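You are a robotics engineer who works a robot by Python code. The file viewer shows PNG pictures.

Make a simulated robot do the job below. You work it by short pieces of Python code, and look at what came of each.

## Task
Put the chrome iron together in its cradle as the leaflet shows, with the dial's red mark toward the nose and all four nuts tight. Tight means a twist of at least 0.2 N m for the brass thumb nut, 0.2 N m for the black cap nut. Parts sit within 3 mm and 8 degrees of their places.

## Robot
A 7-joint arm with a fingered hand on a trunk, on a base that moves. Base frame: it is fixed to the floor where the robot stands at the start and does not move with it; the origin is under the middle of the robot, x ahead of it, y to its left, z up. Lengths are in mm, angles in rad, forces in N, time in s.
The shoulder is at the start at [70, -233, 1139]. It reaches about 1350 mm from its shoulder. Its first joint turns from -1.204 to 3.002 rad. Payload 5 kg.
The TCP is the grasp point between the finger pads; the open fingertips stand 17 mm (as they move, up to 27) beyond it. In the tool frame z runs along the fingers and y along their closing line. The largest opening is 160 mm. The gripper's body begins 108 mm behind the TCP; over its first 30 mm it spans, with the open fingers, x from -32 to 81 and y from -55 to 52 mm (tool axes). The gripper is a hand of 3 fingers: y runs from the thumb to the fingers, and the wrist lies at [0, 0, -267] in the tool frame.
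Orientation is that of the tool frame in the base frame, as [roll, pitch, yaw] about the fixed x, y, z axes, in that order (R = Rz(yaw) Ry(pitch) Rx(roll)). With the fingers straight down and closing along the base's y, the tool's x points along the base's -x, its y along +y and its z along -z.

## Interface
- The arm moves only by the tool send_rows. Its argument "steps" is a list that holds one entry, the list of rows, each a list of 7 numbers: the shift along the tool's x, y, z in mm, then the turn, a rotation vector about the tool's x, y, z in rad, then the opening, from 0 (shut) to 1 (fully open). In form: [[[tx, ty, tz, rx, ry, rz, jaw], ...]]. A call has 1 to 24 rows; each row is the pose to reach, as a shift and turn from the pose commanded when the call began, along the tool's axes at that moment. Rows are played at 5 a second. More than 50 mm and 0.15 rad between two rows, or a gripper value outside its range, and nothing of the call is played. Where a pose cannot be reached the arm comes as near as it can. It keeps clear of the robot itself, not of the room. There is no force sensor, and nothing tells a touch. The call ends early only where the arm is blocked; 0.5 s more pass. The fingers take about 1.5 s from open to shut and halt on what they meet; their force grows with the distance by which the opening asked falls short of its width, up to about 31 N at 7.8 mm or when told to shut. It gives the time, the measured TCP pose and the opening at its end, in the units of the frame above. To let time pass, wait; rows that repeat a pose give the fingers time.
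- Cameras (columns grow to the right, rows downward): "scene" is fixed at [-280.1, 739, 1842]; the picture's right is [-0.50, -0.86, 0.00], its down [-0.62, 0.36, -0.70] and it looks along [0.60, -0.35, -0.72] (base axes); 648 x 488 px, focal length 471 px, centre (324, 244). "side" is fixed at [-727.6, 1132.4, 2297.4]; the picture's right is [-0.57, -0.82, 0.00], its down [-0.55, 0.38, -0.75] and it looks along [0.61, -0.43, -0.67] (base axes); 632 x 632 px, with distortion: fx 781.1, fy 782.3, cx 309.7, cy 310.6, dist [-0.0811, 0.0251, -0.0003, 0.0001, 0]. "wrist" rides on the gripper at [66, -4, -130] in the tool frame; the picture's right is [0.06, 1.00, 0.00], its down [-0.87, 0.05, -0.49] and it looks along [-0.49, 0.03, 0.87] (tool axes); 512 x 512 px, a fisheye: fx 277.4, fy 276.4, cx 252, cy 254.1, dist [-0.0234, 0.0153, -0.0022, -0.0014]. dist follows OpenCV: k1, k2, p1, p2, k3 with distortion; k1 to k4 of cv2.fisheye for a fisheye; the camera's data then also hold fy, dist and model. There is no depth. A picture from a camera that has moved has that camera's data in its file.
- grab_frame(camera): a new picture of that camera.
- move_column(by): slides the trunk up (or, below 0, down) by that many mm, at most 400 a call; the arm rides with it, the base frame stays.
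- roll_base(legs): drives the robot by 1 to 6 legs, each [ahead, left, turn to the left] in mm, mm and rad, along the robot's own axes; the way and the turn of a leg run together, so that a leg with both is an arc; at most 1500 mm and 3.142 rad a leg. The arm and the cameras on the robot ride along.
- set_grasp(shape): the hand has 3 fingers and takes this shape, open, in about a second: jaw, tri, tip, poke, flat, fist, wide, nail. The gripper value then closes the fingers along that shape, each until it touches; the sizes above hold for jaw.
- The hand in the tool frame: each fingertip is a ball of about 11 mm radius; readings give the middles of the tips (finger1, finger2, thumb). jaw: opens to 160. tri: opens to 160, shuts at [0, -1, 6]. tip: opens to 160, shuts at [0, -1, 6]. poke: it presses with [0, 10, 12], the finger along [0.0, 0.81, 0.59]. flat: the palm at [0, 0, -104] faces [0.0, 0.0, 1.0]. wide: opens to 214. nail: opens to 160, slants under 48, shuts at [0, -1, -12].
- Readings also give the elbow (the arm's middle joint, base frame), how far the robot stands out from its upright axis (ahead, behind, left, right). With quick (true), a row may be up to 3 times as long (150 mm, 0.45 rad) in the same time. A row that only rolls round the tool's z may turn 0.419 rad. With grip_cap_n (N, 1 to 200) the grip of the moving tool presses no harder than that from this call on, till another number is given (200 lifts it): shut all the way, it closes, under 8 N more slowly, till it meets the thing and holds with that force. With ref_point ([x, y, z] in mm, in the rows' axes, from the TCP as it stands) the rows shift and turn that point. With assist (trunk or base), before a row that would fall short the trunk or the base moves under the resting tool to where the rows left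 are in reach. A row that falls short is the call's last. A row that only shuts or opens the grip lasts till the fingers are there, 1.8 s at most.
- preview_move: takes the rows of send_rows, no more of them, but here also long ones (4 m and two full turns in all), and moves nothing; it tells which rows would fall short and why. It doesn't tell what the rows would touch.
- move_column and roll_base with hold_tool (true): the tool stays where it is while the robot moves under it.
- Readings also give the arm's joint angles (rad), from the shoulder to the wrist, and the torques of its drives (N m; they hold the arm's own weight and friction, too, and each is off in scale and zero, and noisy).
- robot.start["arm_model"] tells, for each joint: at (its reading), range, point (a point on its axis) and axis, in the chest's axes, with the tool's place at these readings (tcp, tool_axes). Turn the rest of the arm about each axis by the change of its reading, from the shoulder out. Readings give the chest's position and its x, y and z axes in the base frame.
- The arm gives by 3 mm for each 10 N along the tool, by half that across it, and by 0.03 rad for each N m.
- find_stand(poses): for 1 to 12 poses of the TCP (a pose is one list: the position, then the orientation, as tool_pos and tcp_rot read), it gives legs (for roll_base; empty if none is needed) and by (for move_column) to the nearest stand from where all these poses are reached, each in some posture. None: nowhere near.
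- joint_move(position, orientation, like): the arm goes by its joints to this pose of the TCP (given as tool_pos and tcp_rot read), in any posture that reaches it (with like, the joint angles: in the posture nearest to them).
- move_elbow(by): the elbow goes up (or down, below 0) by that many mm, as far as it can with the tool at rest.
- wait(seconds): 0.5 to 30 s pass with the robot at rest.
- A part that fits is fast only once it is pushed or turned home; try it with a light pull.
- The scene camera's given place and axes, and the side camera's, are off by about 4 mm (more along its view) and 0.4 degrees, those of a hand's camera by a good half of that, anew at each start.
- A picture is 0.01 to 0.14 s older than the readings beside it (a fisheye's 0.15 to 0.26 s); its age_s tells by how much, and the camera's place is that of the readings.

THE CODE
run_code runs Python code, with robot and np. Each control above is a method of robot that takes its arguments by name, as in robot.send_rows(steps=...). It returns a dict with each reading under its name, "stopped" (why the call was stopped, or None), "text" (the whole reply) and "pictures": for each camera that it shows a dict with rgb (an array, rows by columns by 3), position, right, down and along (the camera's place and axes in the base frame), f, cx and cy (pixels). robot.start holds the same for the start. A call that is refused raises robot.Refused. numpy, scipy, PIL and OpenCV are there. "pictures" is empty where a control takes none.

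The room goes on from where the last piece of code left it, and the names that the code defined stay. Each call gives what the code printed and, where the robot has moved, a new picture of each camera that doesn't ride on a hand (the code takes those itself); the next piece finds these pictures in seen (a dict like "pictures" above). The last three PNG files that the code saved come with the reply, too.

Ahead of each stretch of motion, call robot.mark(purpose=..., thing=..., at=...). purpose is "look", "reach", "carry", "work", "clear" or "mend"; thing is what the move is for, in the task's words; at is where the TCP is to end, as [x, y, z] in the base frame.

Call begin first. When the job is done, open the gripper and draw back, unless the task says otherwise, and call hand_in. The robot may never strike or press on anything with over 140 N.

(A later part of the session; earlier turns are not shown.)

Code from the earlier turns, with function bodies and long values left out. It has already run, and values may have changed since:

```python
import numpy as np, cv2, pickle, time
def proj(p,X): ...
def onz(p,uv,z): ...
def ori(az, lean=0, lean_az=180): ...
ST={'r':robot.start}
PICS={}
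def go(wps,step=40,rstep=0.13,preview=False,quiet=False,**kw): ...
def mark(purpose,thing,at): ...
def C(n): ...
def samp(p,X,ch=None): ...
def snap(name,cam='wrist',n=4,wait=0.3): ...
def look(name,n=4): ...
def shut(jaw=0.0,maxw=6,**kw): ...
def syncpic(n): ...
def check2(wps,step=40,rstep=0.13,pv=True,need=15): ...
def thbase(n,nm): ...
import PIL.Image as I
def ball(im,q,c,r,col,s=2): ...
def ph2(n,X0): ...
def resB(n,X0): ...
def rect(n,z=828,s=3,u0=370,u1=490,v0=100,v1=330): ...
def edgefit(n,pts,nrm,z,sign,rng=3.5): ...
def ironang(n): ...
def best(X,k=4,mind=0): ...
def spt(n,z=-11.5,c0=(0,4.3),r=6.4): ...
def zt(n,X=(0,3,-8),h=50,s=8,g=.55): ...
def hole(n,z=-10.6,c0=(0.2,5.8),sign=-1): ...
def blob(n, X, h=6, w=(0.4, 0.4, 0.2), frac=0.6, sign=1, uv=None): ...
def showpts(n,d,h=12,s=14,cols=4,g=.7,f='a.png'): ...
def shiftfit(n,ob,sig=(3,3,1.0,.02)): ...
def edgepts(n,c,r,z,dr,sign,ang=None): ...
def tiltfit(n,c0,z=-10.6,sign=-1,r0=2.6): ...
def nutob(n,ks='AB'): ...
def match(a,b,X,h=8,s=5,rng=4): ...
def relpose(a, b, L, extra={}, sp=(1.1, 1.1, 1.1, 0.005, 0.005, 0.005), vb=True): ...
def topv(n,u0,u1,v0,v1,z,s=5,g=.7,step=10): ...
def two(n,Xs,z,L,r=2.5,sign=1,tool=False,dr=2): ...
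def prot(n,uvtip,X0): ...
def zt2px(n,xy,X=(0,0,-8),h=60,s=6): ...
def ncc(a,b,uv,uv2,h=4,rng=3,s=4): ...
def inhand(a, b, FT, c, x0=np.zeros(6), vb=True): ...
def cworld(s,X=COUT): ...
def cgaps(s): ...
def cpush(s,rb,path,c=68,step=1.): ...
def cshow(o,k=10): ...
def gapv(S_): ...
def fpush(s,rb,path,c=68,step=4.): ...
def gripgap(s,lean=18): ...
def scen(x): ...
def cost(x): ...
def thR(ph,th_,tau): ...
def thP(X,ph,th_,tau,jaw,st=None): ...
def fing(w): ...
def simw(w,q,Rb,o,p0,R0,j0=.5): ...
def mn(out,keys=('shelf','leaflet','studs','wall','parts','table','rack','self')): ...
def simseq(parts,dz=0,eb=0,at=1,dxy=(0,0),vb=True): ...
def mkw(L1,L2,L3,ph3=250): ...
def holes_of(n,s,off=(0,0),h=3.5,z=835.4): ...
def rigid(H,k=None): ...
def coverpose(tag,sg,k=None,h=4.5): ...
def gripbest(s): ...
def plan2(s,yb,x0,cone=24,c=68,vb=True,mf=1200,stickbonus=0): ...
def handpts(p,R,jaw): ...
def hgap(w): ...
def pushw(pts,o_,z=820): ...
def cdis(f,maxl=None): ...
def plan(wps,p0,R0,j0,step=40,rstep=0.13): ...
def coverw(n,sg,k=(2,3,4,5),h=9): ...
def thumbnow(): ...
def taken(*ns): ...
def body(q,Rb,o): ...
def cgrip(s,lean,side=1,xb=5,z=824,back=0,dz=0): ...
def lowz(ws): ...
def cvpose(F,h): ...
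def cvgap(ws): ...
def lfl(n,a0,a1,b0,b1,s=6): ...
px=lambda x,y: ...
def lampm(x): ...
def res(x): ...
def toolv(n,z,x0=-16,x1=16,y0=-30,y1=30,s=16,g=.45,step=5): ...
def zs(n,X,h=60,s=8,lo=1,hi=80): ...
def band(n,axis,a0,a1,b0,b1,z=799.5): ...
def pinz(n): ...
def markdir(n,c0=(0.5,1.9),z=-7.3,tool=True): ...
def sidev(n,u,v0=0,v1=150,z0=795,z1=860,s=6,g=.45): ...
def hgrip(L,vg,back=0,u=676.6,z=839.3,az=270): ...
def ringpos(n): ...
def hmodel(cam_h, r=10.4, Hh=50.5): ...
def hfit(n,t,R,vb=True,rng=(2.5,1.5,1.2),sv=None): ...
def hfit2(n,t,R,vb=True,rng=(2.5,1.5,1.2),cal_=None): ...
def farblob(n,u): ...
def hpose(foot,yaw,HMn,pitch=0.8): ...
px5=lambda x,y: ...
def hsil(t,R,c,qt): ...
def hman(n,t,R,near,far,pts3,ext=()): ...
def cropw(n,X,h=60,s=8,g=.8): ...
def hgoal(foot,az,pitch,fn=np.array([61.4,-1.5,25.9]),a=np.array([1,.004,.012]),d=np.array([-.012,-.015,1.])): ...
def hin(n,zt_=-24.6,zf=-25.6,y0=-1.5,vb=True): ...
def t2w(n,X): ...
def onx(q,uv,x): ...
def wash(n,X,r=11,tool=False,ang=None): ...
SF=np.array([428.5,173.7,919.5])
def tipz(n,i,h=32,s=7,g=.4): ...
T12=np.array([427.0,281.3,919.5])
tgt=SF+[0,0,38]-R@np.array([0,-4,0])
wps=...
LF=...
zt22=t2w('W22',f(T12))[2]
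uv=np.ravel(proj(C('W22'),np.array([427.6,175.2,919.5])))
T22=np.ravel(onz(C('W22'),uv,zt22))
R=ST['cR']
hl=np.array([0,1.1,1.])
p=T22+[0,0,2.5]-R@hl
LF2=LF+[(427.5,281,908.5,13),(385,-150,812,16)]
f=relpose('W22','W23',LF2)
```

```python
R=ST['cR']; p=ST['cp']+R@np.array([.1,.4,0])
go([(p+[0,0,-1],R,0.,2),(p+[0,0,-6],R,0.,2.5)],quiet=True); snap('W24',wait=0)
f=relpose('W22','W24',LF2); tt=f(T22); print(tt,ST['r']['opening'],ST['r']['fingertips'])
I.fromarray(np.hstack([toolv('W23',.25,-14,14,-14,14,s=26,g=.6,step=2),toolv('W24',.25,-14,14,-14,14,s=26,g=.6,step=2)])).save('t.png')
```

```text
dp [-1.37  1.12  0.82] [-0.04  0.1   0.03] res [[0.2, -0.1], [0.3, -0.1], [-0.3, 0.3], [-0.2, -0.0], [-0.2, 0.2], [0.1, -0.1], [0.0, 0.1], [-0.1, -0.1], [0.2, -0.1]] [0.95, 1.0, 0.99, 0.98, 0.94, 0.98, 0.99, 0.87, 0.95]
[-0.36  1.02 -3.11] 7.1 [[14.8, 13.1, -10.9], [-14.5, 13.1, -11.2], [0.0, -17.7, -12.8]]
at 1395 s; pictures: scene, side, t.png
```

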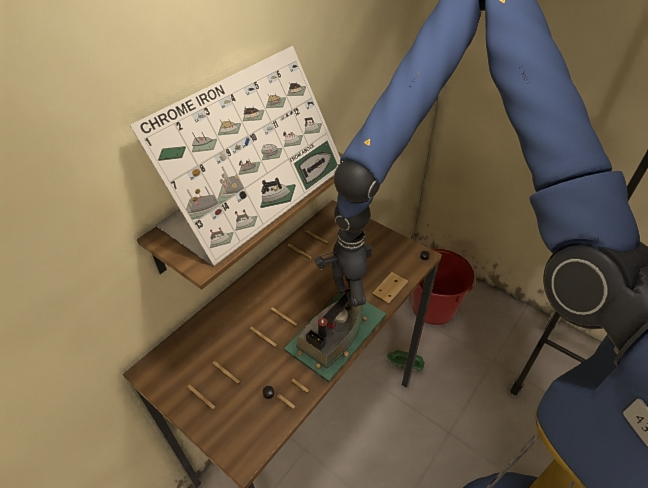

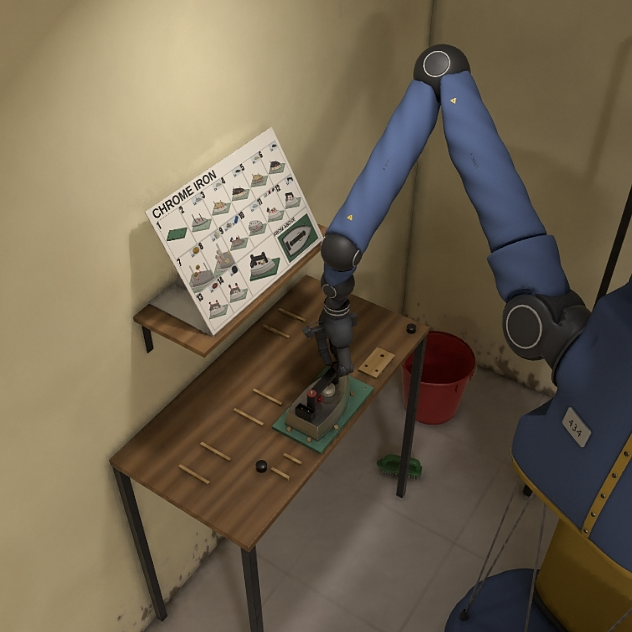

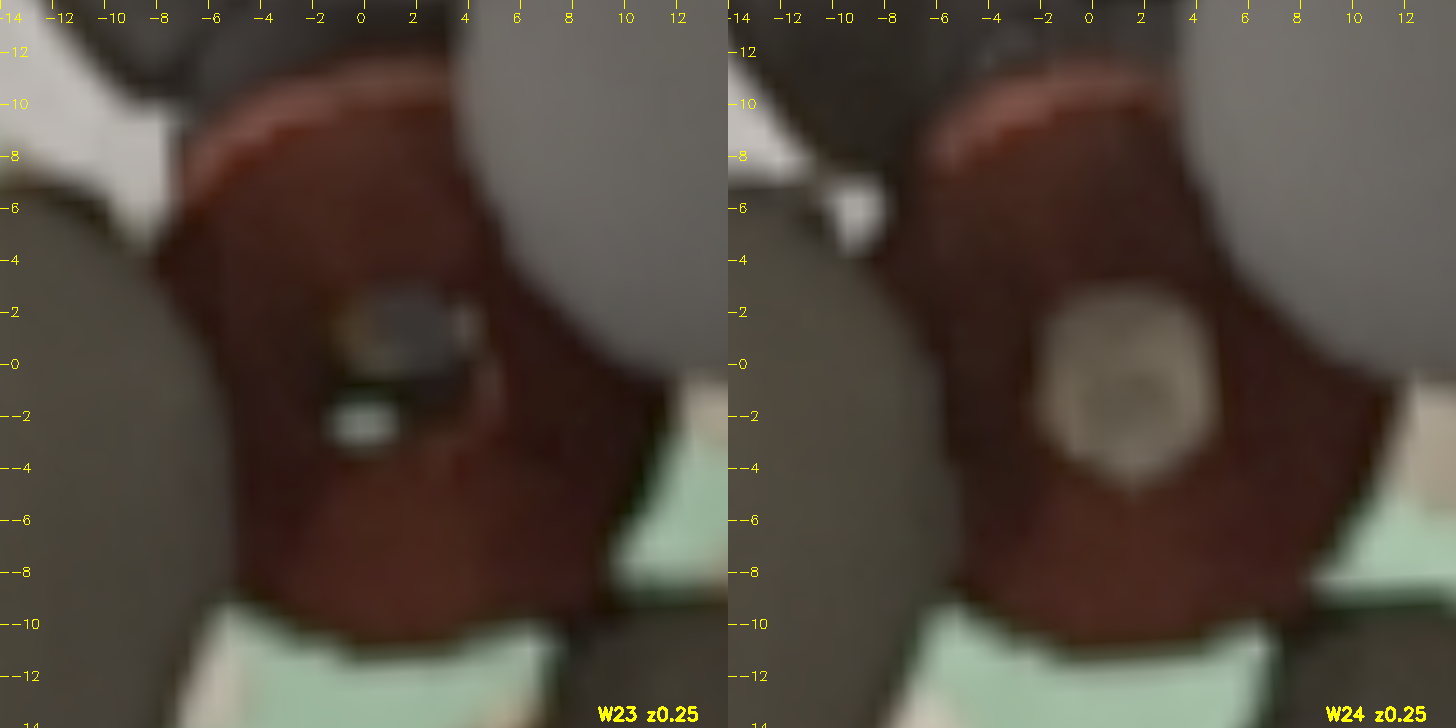

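```python
R=ST['cR']; p=ST['cp'].copy()
go([(p+[0,0,-7.3],R,0.,3.7)],quiet=True); snap('W25',wait=0)
f=relpose('W22','W25',LF2); print(f(T22),ST['r']['opening'],ST['r']['fingertips'],ST['r']['joint torques'])
mark('clear','red washer',ST['cp']+[0,0,40])
go([(ST['cp'],R,.13)]); snap('W26',wait=0)
def vplane(n,c,w=24,z0=796,z1=822,s=20,g=.4):
    q=C(n); d=np.array(c[:2])-np.array(q['position'])[:2]; d/=np.linalg.norm(d); e=np.array([d[1],-d[0]])
    A,Zz=np.meshgrid(np.arange(-w,w,1/s),np.arange(z1,z0,-1/s)); o=samp(q,np.dstack([c[0]+A*e[0],c[1]+A*e[1],Zz])); im=np.ascontiguousarray(np.clip(255*(np.clip(o,0,255)/255.)**g,0,255).astype(np.uint8))
    for z in range(z0,z1,2):
        y=int((z1-z)*s); cv2.line(im,(0,y),(10,y),(255,255,0),1); cv2.putText(im,str(z),(12,y+4),0,.4,(255,255,0),1)
    cv2.putText(im,n,(im.shape[1]-70,20),0,.6,(255,255,0),2); return im
best=[]
for k,v in PICS.items():
    if v.get('model')!='fisheye': continue
    for c in ((451,458),(385,-150)):
        X=np.array([*c,808.]); d=X-np.array(v['position']); dist=np.linalg.norm(d); el=np.degrees(np.arcsin(-d[2]/dist))
        ang=np.degrees(np.arccos(d@np.array(v['along'])/dist))
        if dist<330 and el<42 and ang<58: best.append((k,c,round(dist),round(el),round(ang)))
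print(sorted(best,key=lambda b:b[3])[:30])
I.fromarray(zt('W26',(0,0,0),50,7)).save('z.png')
```

```text
dp [-0.54 -0.38  2.82] [-0.08  0.17  0.17] res [[-3.4, 0.0], [0.0, -0.3], [0.4, -0.3], [-0.3, 0.3], [-0.1, -0.1], [0.1, 0.4], [0.1, -0.1], [0.2, 0.1], [0.0, 0.0]] [0.88, 0.79, 0.99, 0.98, 0.98, 0.84, 0.98, 0.99, 0.83]
[ 0.19  0.87 -7.51] 7.5 [[15.8, 12.9, -12.3], [-14.5, 13.1, -11.2], [0.0, -17.7, -12.8]] [3.72, 36.4, 9.38, -3.04, 0.05, 0.0, 0.24]
t 1397.0 p [427.69 175.73 907.3 ] az 54.95 z [-0.0, -0.003, -1.0] open 22.0 stop None
   q [0.305, 2.227, -0.956, 2.391, -0.757, 0.066, -2.512] elb [ 359. -112. 1576.] chest z 1268.3 tq [5.09, 37.92, 10.3, -2.69, -0.1, -0.04, 0.18]
   meas-cmd [ 0.55 -0.03 -2.63] [-0.05  0.03  0.  ]
[('B6', (451, 458), 328, 27, 34), ('p1', (385, -150), 320, 27, 46), ('w1', (385, -150), 265, 27, 36), ('B7', (451, 458), 326, 28, 34), ('B8', (451, 458), 325, 28, 33), ('h4', (385, -150), 294, 29, 36), ('h5', (385, -150), 294, 29, 36), ('h6', (385, -150), 293, 29, 36), ('k23', (451, 458), 317, 29, 33), ('n12', (451, 458), 309, 30, 52), ('k8', (451, 458), 313, 30, 35), ('k9', (451, 458), 311, 30, 35), ('k10', (451, 458), 311, 30, 35), ('k11', (451, 458), 310, 30, 36), ('k22', (451, 458), 310, 30, 36), ('k27', (385, -150), 275, 30, 56), ('k38', (451, 458), 306, 30, 34), ('m5', (451, 458), 323, 31, 32), ('h3', (385, -150), 298, 31, 35), ('h7', (385, -150), 247, 31, 47), ('k7', (451, 458), 315, 31, 34), ('k12', (451, 458), 311, 31, 35), ('k13', (451, 458), 312, 31, 36), ('k14', (451, 458), 309, 31, 36), ('k15', (451, 458), 310, 31, 36), ('k30', (451, 458), 305, 31, 35), ('k31', (451, 458), 315, 31, 30), ('k37', (451, 458), 295, 31, 38), ('k39', (451, 458), 307, 31, 33), ('k41', (451, 458), 298, 31, 37)]
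at 1398 s; pictures: scene, side, z.png
```

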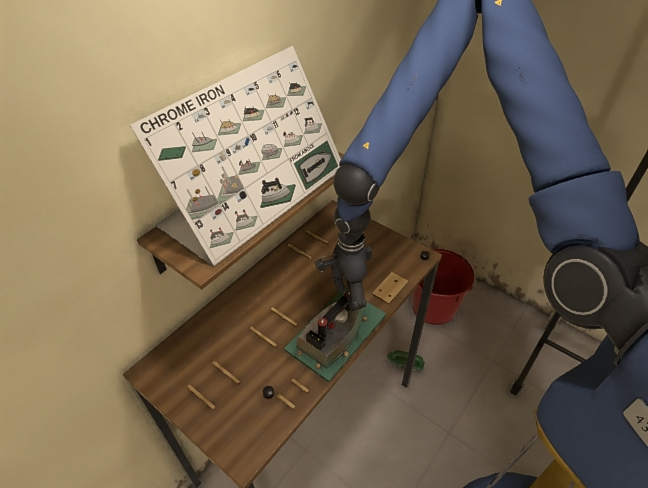

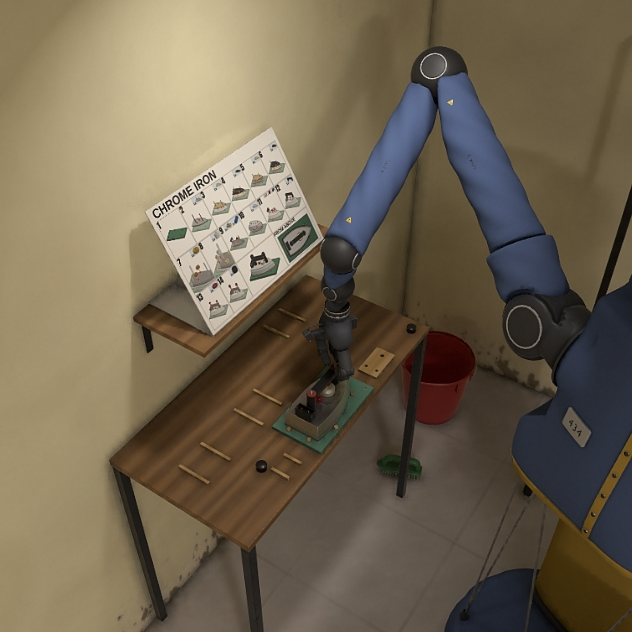

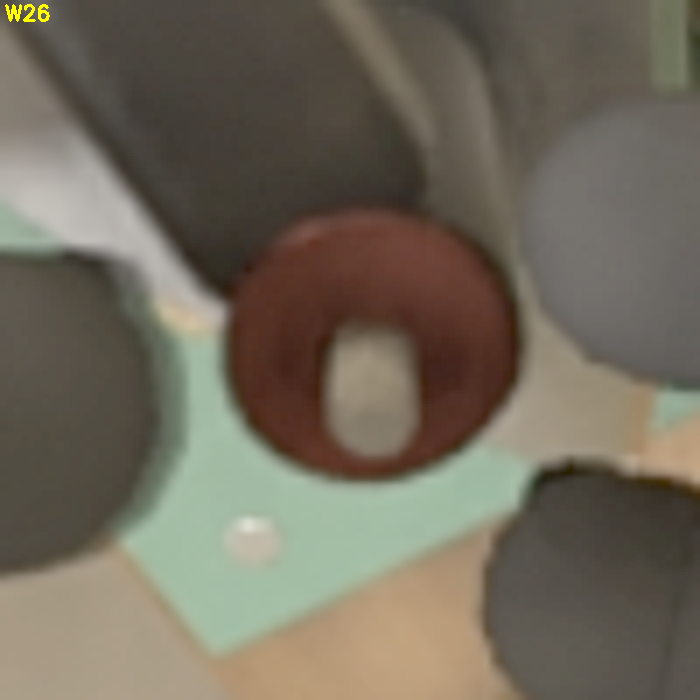

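```python
sel=[('w1',(385,-150)),('h7',(385,-150)),('k27',(385,-150)),('k37',(451,458)),('k41',(451,458)),('H18',(451,458))]
ims=[vplane(n,c,w=22,z0=788,z1=826,s=11) for n,c in sel]
I.fromarray(np.vstack([np.hstack(ims[:3]),np.hstack(ims[3:])])).save('a.png')
ims=[zt(n,PICS[n]['tR'].T@(np.array([451,458,808.])-PICS[n]['tp']),40,9,.4) for n in ('W18','W19','z22','W1')]
I.fromarray(np.vstack([np.hstack(ims[:2]),np.hstack(ims[2:])])).save('b.png')
```

```text
at 1398 s; pictures: a.png, b.png
```

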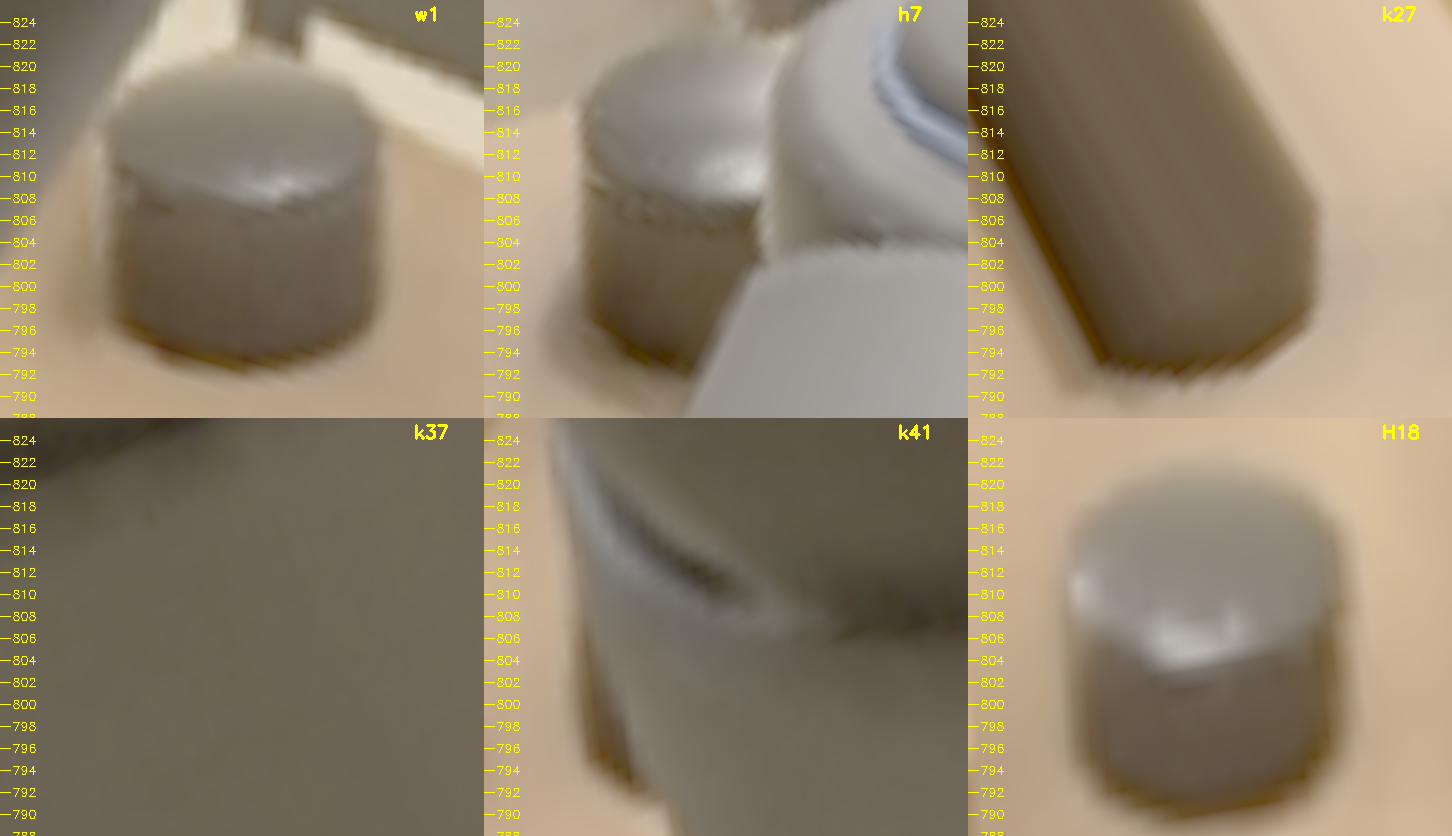

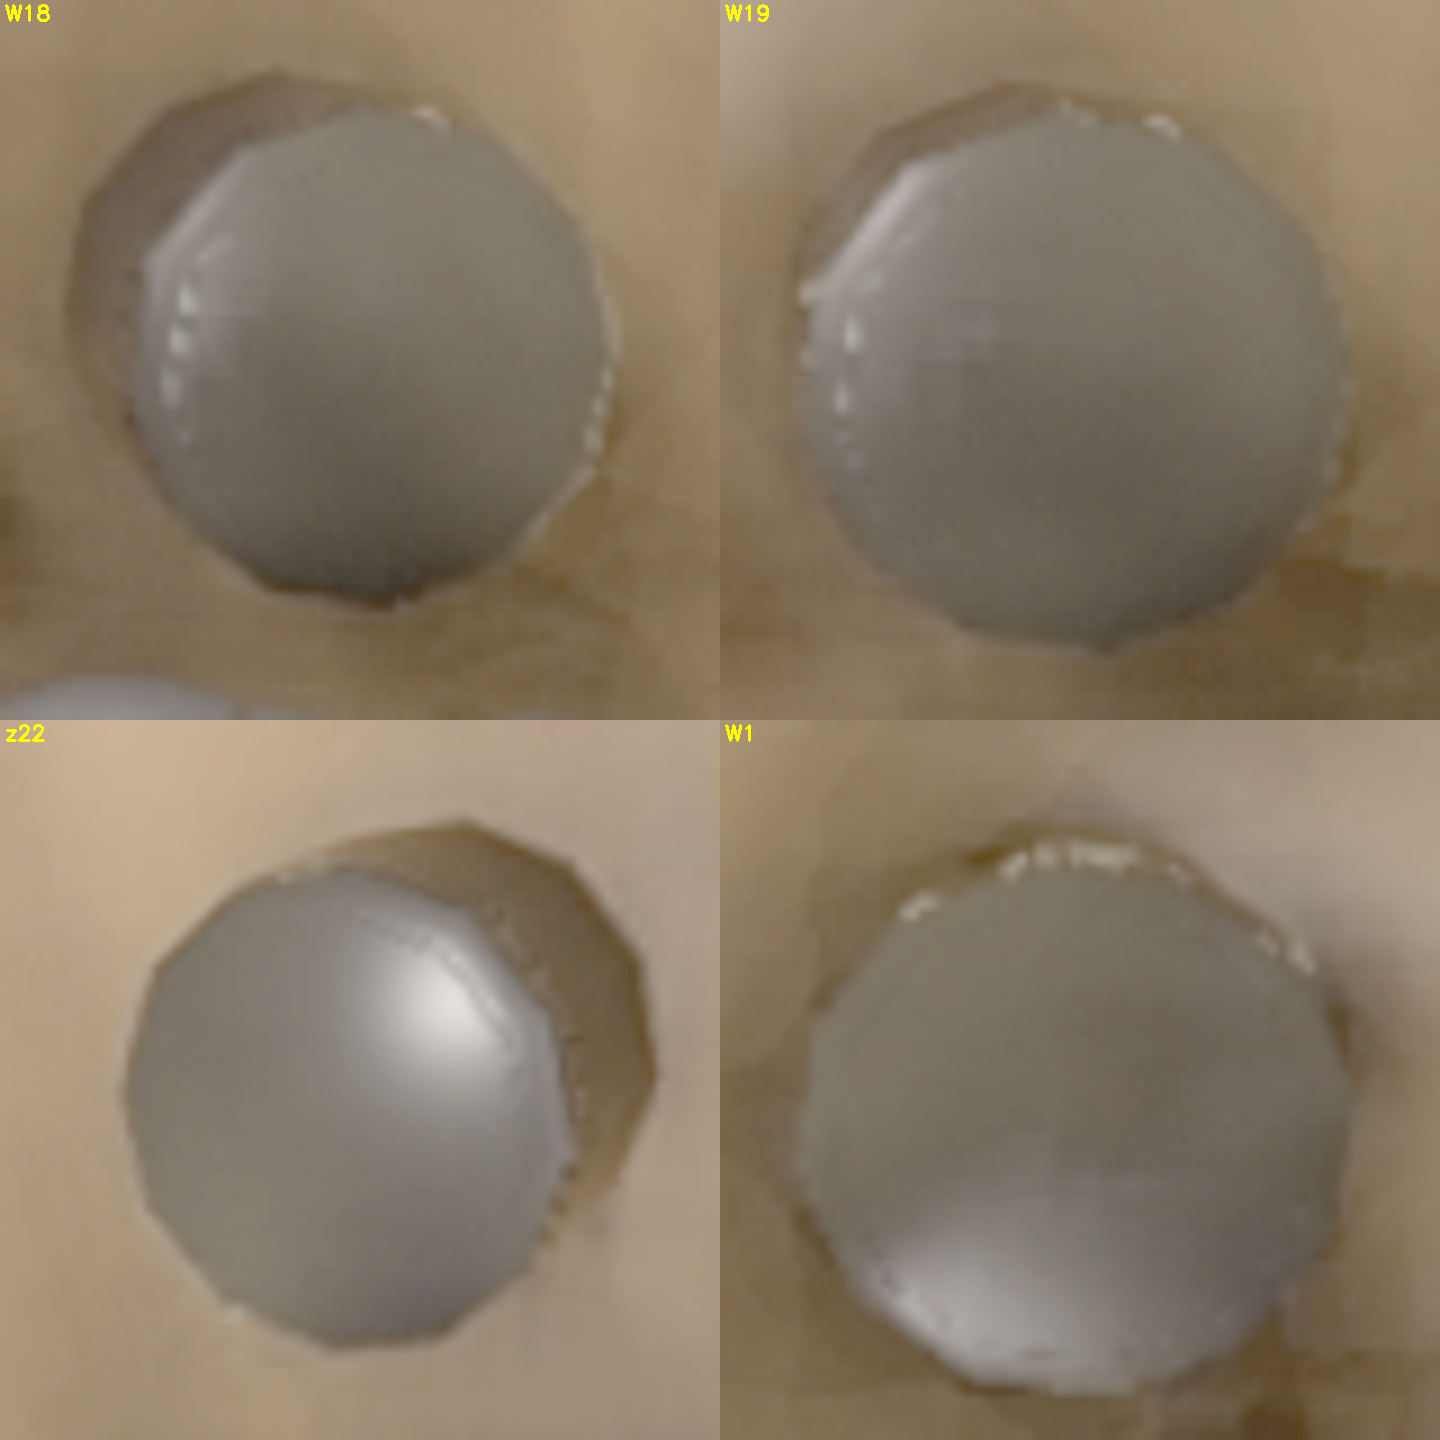

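```python
p0,R0=ST['cp'].copy(),ST['cR'].copy()
R=ori(25.); CA=np.array([385,-150,813.5]); tgt=CA-R@np.array([0,2.5,0]); tgt[2]=868
wps=[(p0+[0,0,28],R0,.15,14),(np.array([415,80,940.]),ori(46.),.19,32),(np.array([392,-100,905.]),ori(30.),.19,36),(tgt,R,.19,25)]
if check2(wps):
    go(wps[:1],quiet=True); snap('W27',wait=0)
    mark('reach','black cap nut',[tgt[0],tgt[1],800])
    go(wps[1:]); look('N0')
    print(ST['r']['opening'],ST['r']['fingertips'])
    I.fromarray(zt('W27',(0,0,30),60,7)).save('z.png')
    I.fromarray(PICS['N0']['rgb'].astype(np.uint8)).resize((1024,1024),I.BICUBIC).save('w.png')
    I.fromarray(topv('N0',360,410,-175,-125,813.5,s=16,g=.5,step=5)).save('t.png')
```

```text
sim q [ 0.65  2.5  -1.83  2.28 -0.49  0.09 -2.7 ] elb [ 197. -250. 1599.] err 0.0 {'shelf': 77, 'studs': 87, 'leaflet': 85} margin 0.04 j2
15 rows: every row is in reach
t 1403.1 p [ 385.1 -148.4  865.6] az 25.44 z [0.003, 0.005, -1.0] open 28.7 stop None
   q [0.606, 2.487, -1.836, 2.276, -0.426, 0.082, -2.702] elb [ 203. -236. 1611.] chest z 1268.6 tq [-17.36, 31.19, 6.95, -3.27, -0.07, -0.14, 0.22]
   meas-cmd [ 1.15 -0.67 -2.4 ] [ 0.31 -0.17  0.44]
28.7 [[14.6, 25.6, -11.0], [-14.8, 26.3, -11.1], [0.1, -26.6, -12.5]]
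at 1404 s; pictures: scene, side, z.png, w.png, t.png
```

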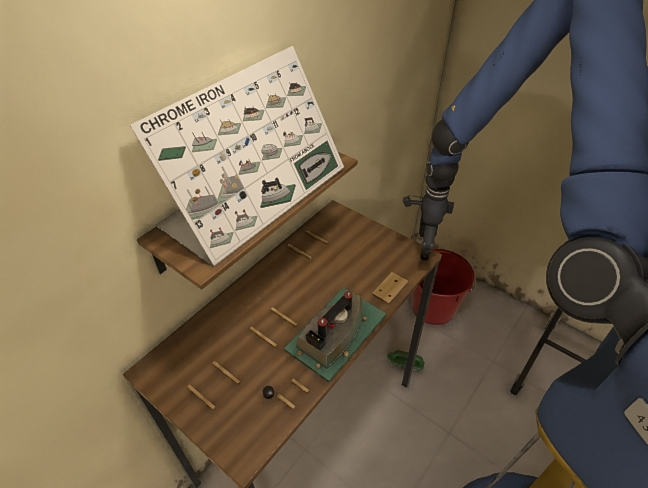

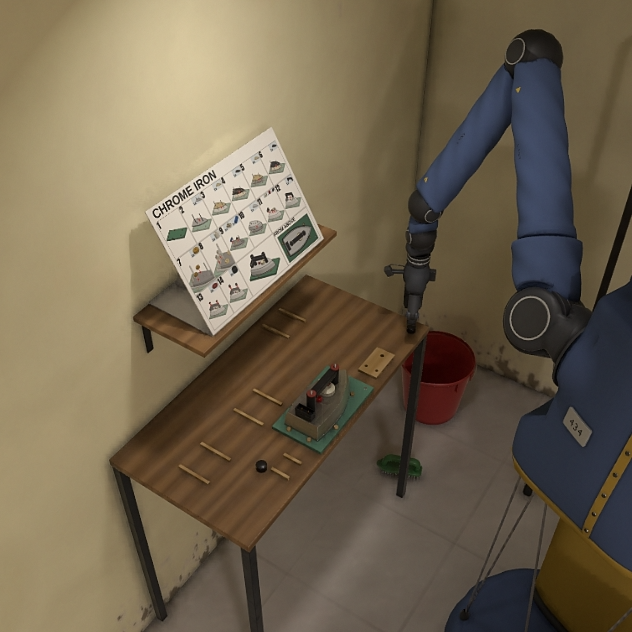

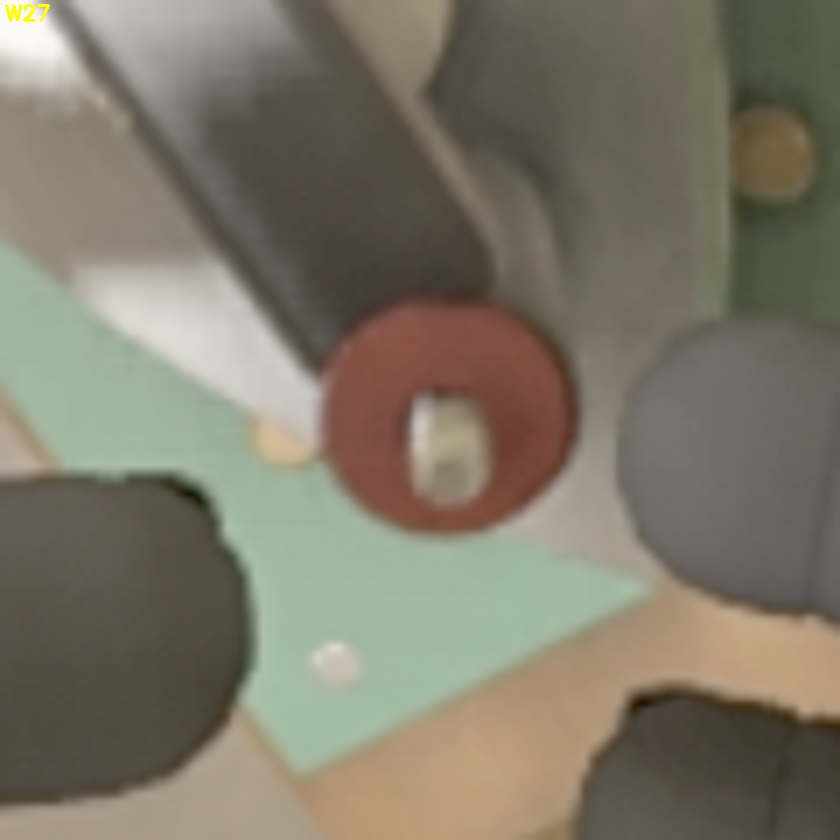

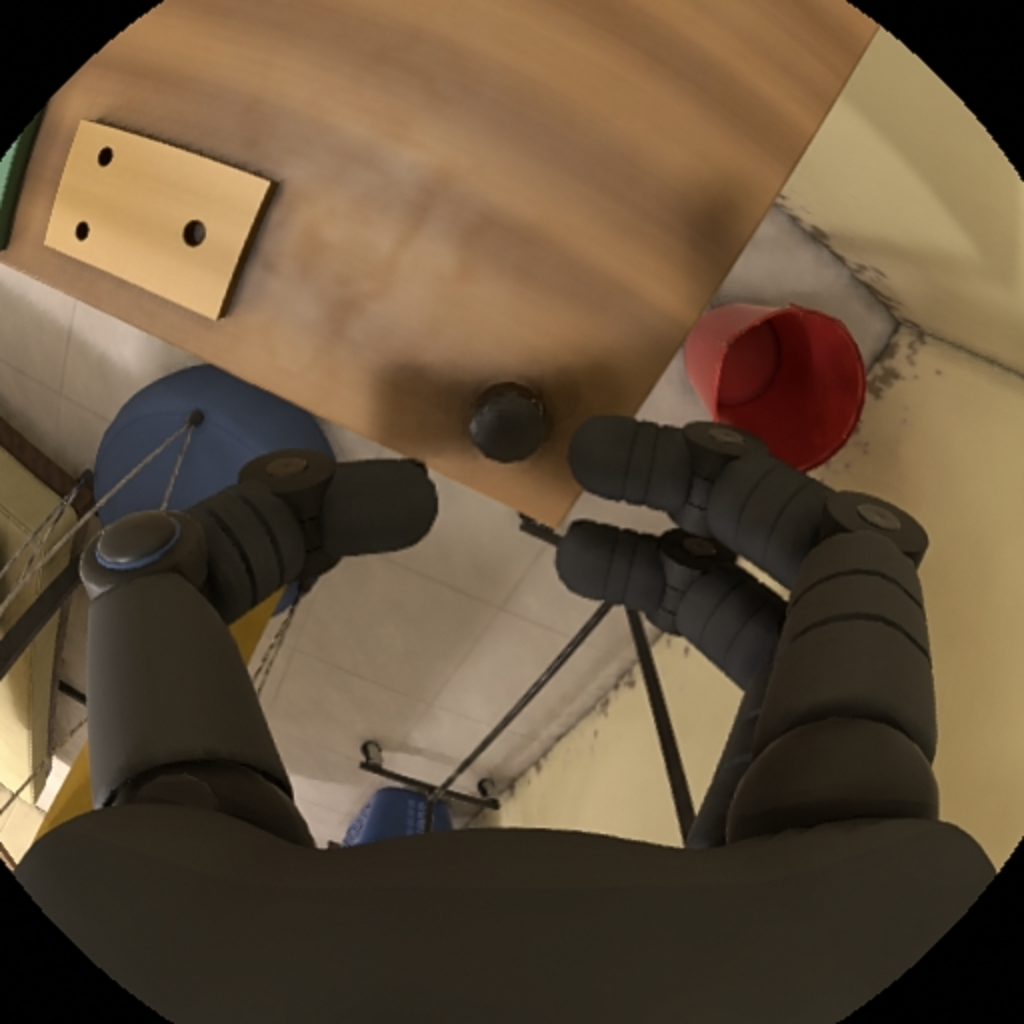

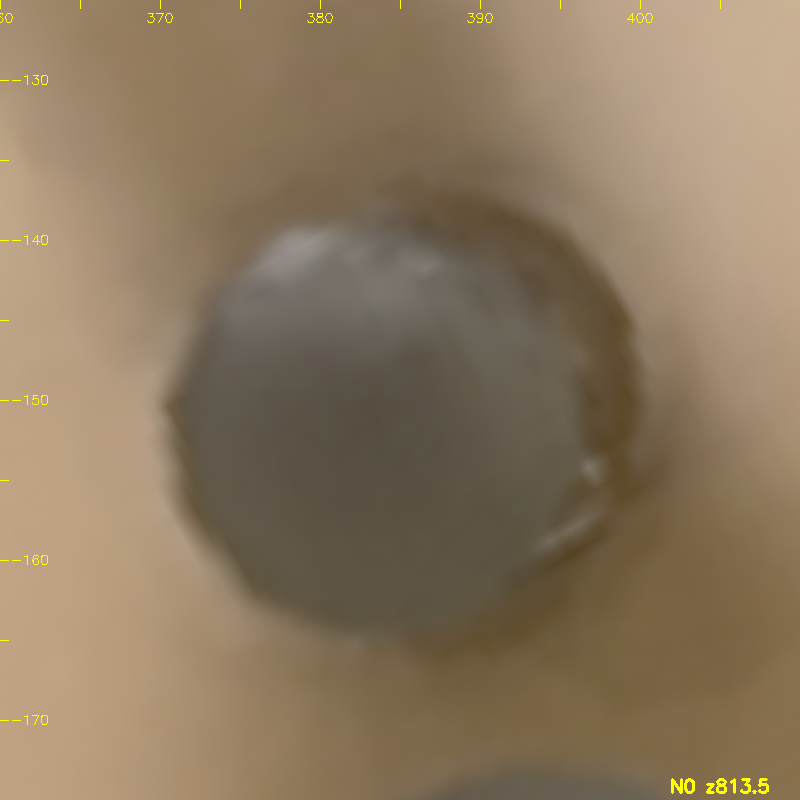

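```python
syncpic('N0'); R=ori(25.); CA=np.array([383.5,-151.8,813.5])
p=CA-R@np.array([0,2.5,0]); p[2]=804
go([(p+[0,0,18],R,.19,24),(p,R,.19,9)]); look('N1')
LN=[(383.5,-151.8,813.5,14),(425,-35,807.7,7),(369,-35,807.7,7),(425,61,807.7,7),(397,-10,807.7,8),(349,-194,799.5,8)]
f=relpose('N0','N1',LN); print(f(CA))
zc=f(CA)[2]
I.fromarray(np.hstack([toolv('N1',zc,-20,22,-22,22,s=18,g=.45,step=2),toolv('N1',zc+14,-20,22,-22,22,s=18,g=.45,step=2)])).save('t.png')
```

```text
t 1405.0 p [ 382.96 -150.58  805.3 ] az 24.92 z [0.002, -0.007, -1.0] open 28.7 stop None
   q [0.585, 2.36, -1.922, 2.241, -0.325, -0.007, -2.683] elb [ 264. -226. 1573.] chest z 1267.1 tq [-15.05, 34.56, 5.07, -2.03, 0.04, -0.16, 0.13]
   meas-cmd [ 0.52 -1.05  1.3 ] [-0.42 -0.13 -0.08]
dp [ 0.23  1.15 -0.29] [-0.01 -0.15  0.1 ] res [[-0.2, 0.1], [0.3, -0.1], [-0.1, -0.1]] [0.91, 0.95, 0.94]
[-0.79  2.28 -8.67]
at 1405 s; pictures: scene, side, t.png
```

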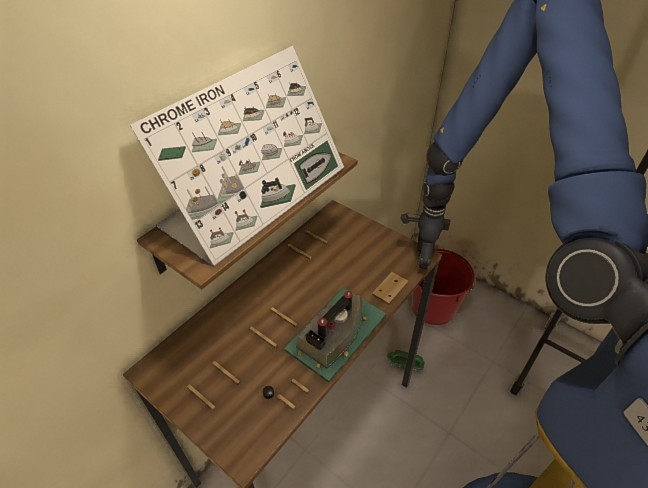

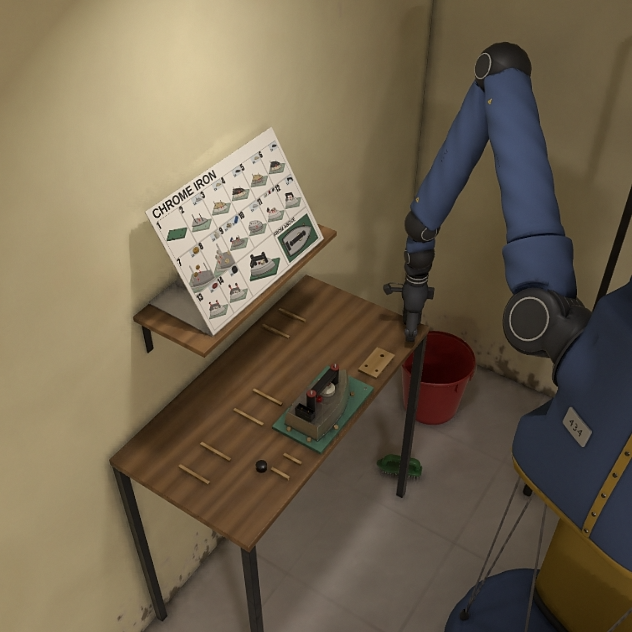

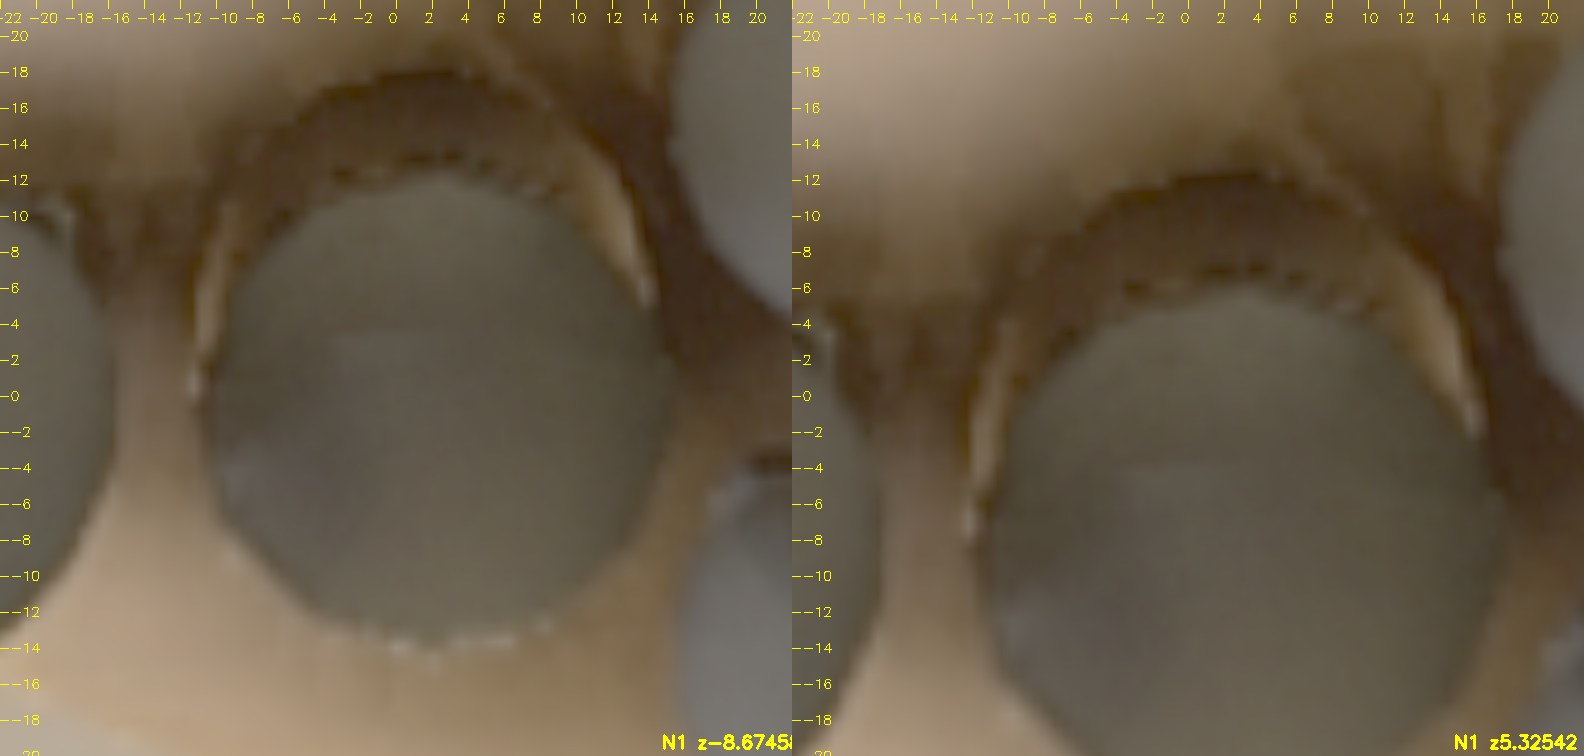

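```python
R=ST['cR']; p=ST['cp']+R@np.array([-.8,-.2,0])+[0,0,-4.4]
go([(p,R,.16,5)]); snap('N2',wait=0); print(ST['r']['fingertips'])
shut(0.,grip_cap_n=7); snap('N3',wait=0)
mark('carry','black cap nut',[428,174,915])
go([(p+[0,0,5],R,0.,5),(p+[0,0,18],R,0.,7)]); snap('N4',wait=0); print(ST['r']['opening'],ST['r']['fingertips'])
I.fromarray(np.hstack([toolv(n,-13,-20,24,-20,24,s=12,g=.45,step=2) for n in ('N2','N3','N4')])).save('t.png')
```

```text
t 1406.2 p [ 382.06 -150.98  799.8 ] az 24.92 z [0.002, -0.006, -1.0] open 26.9 stop None
   q [0.588, 2.351, -1.932, 2.238, -0.319, -0.014, -2.684] elb [ 267. -226. 1568.] chest z 1267.1 tq [-15.56, 34.83, 4.72, -2.3, -0.12, 0.0, 0.27]
   meas-cmd [ 0.42 -1.29  0.2 ] [-0.37 -0.11 -0.08]
[[15.0, 22.8, -11.6], [-14.8, 22.9, -12.4], [-0.2, -24.1, -14.3]]
   shut [16.6, 15.7, 15.7] [[15.0, 17.9, -12.2], [-14.8, 17.9, -12.0], [-0.2, -19.7, -14.4]] tq [-14.64, 34.02, 4.55, -2.0, 0.01, -0.14, 0.14]
t 1409.3 p [ 382.06 -149.59  817.2 ] az 24.87 z [0.001, -0.005, -1.0] open 15.7 stop None
   q [0.569, 2.384, -1.904, 2.251, -0.328, 0.009, -2.681] elb [ 256. -221. 1583.] chest z 1267.1 tq [-13.93, 34.05, 5.13, -2.64, 0.06, 0.07, 0.14]
   meas-cmd [ 0.43  0.1  -0.4 ] [-0.31 -0.08 -0.13]
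15.7 [[15.0, 17.9, -12.2], [-14.8, 17.9, -12.0], [-0.2, -19.7, -14.4]]
at 1409 s; pictures: scene, side, t.png
```

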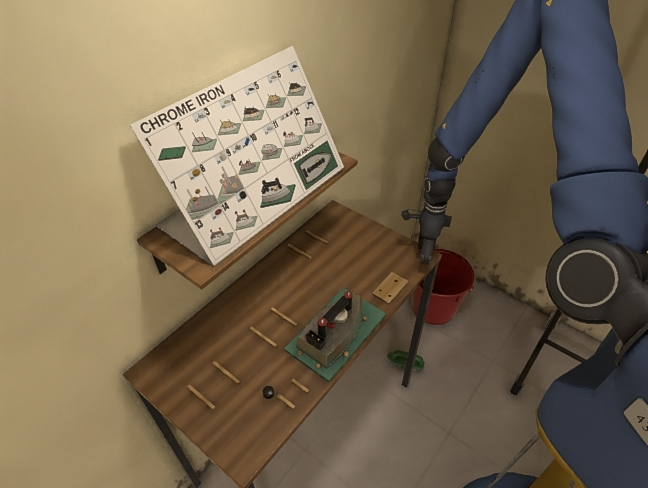

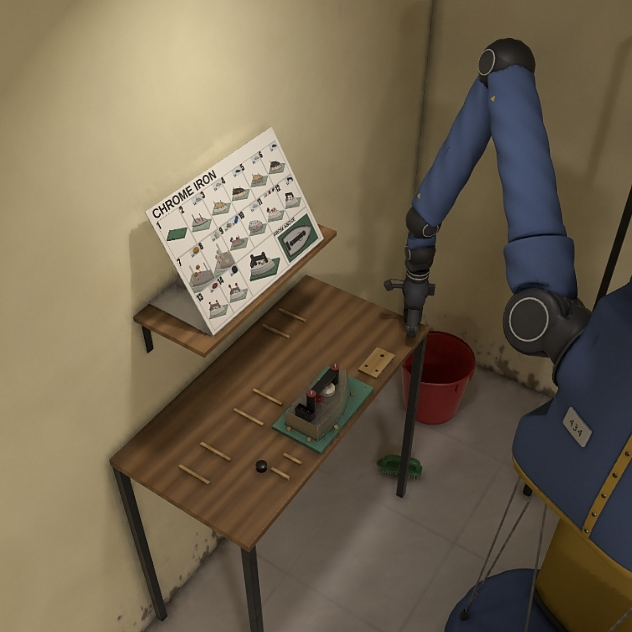

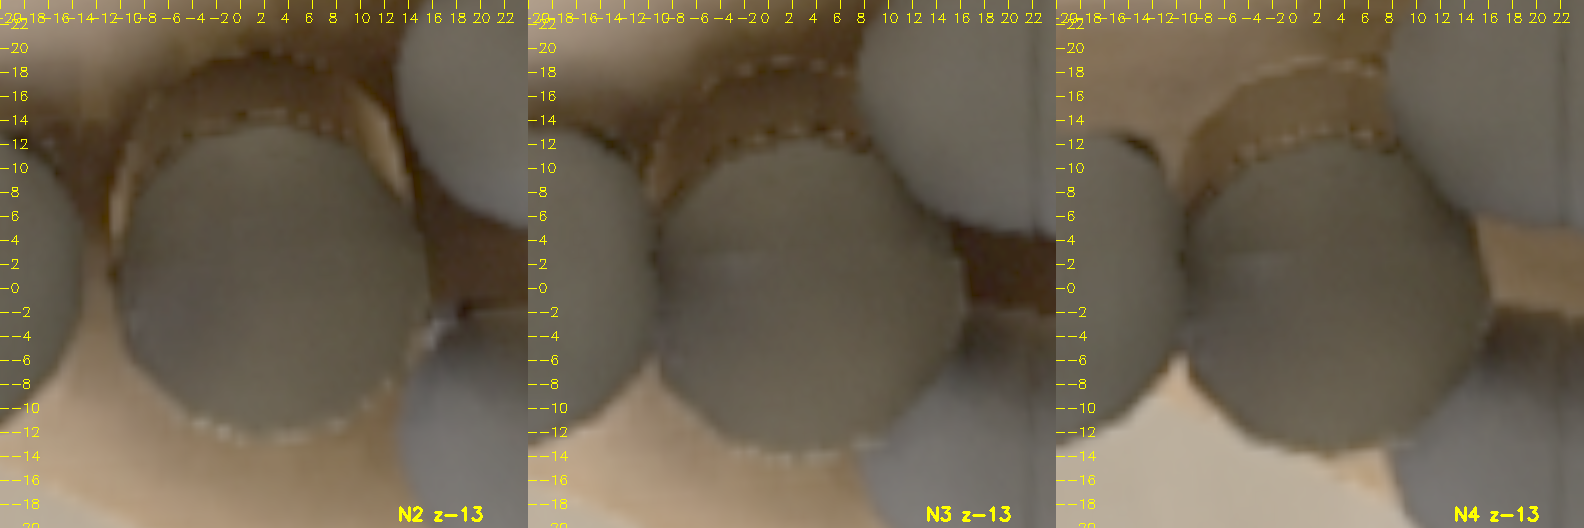

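```python
R=ori(70.); p=ST['cp'].copy()
tgt=np.array([427.8,175.,919.7+52])-R@np.array([0,-3,0])
wps=[(p+[2,8,30],ori(25.),0.,14),(np.array([398,-80,910.]),ori(34.),0.,24),(np.array([416,60,962.]),ori(54.),0.,28),(tgt,R,0.,22)]
if check2(wps):
    go(wps); look('N5')
    print(ST['r']['opening'],ST['r']['fingertips'])
    I.fromarray(np.hstack([toolv(n,-13,-20,36,-20,24,s=15,g=.45,step=2) for n in ('N4','N5')])).save('t.png')
    I.fromarray(PICS['N5']['rgb'].astype(np.uint8)).resize((1024,1024),I.BICUBIC).save('w.png')
    I.fromarray(np.hstack([topv('N5',414,442,160,188,919.7,s=26,g=.7,step=2),topv('N5',414,442,160,188,909.5,s=26,g=.6,step=2)])).save('t2.png')
```

```text
sim q [ 0.19  2.43 -0.91  2.4  -0.6   0.22 -2.77] elb [ 304.  -67. 1665.] err 0.0 {'shelf': 84, 'leaflet': 87} margin 0.06 j2
19 rows: every row is in reach
t 1414.2 p [434.6  173.91 970.2 ] az 69.50 z [-0.0, -0.002, -1.0] open 16.1 stop None
   q [0.262, 2.381, -0.904, 2.395, -0.686, 0.206, -2.763] elb [ 307.  -91. 1649.] chest z 1268.3 tq [5.2, 36.21, 9.14, -4.93, -0.08, -0.16, 0.24]
   meas-cmd [ 3.98 -0.07 -1.5 ] [-0.12  0.01 -0.5 ]
16.3 [[15.0, 17.9, -12.2], [-14.8, 17.9, -12.0], [-0.2, -19.7, -14.4]]
at 1415 s; pictures: scene, side, t.png, w.png, t2.png
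```

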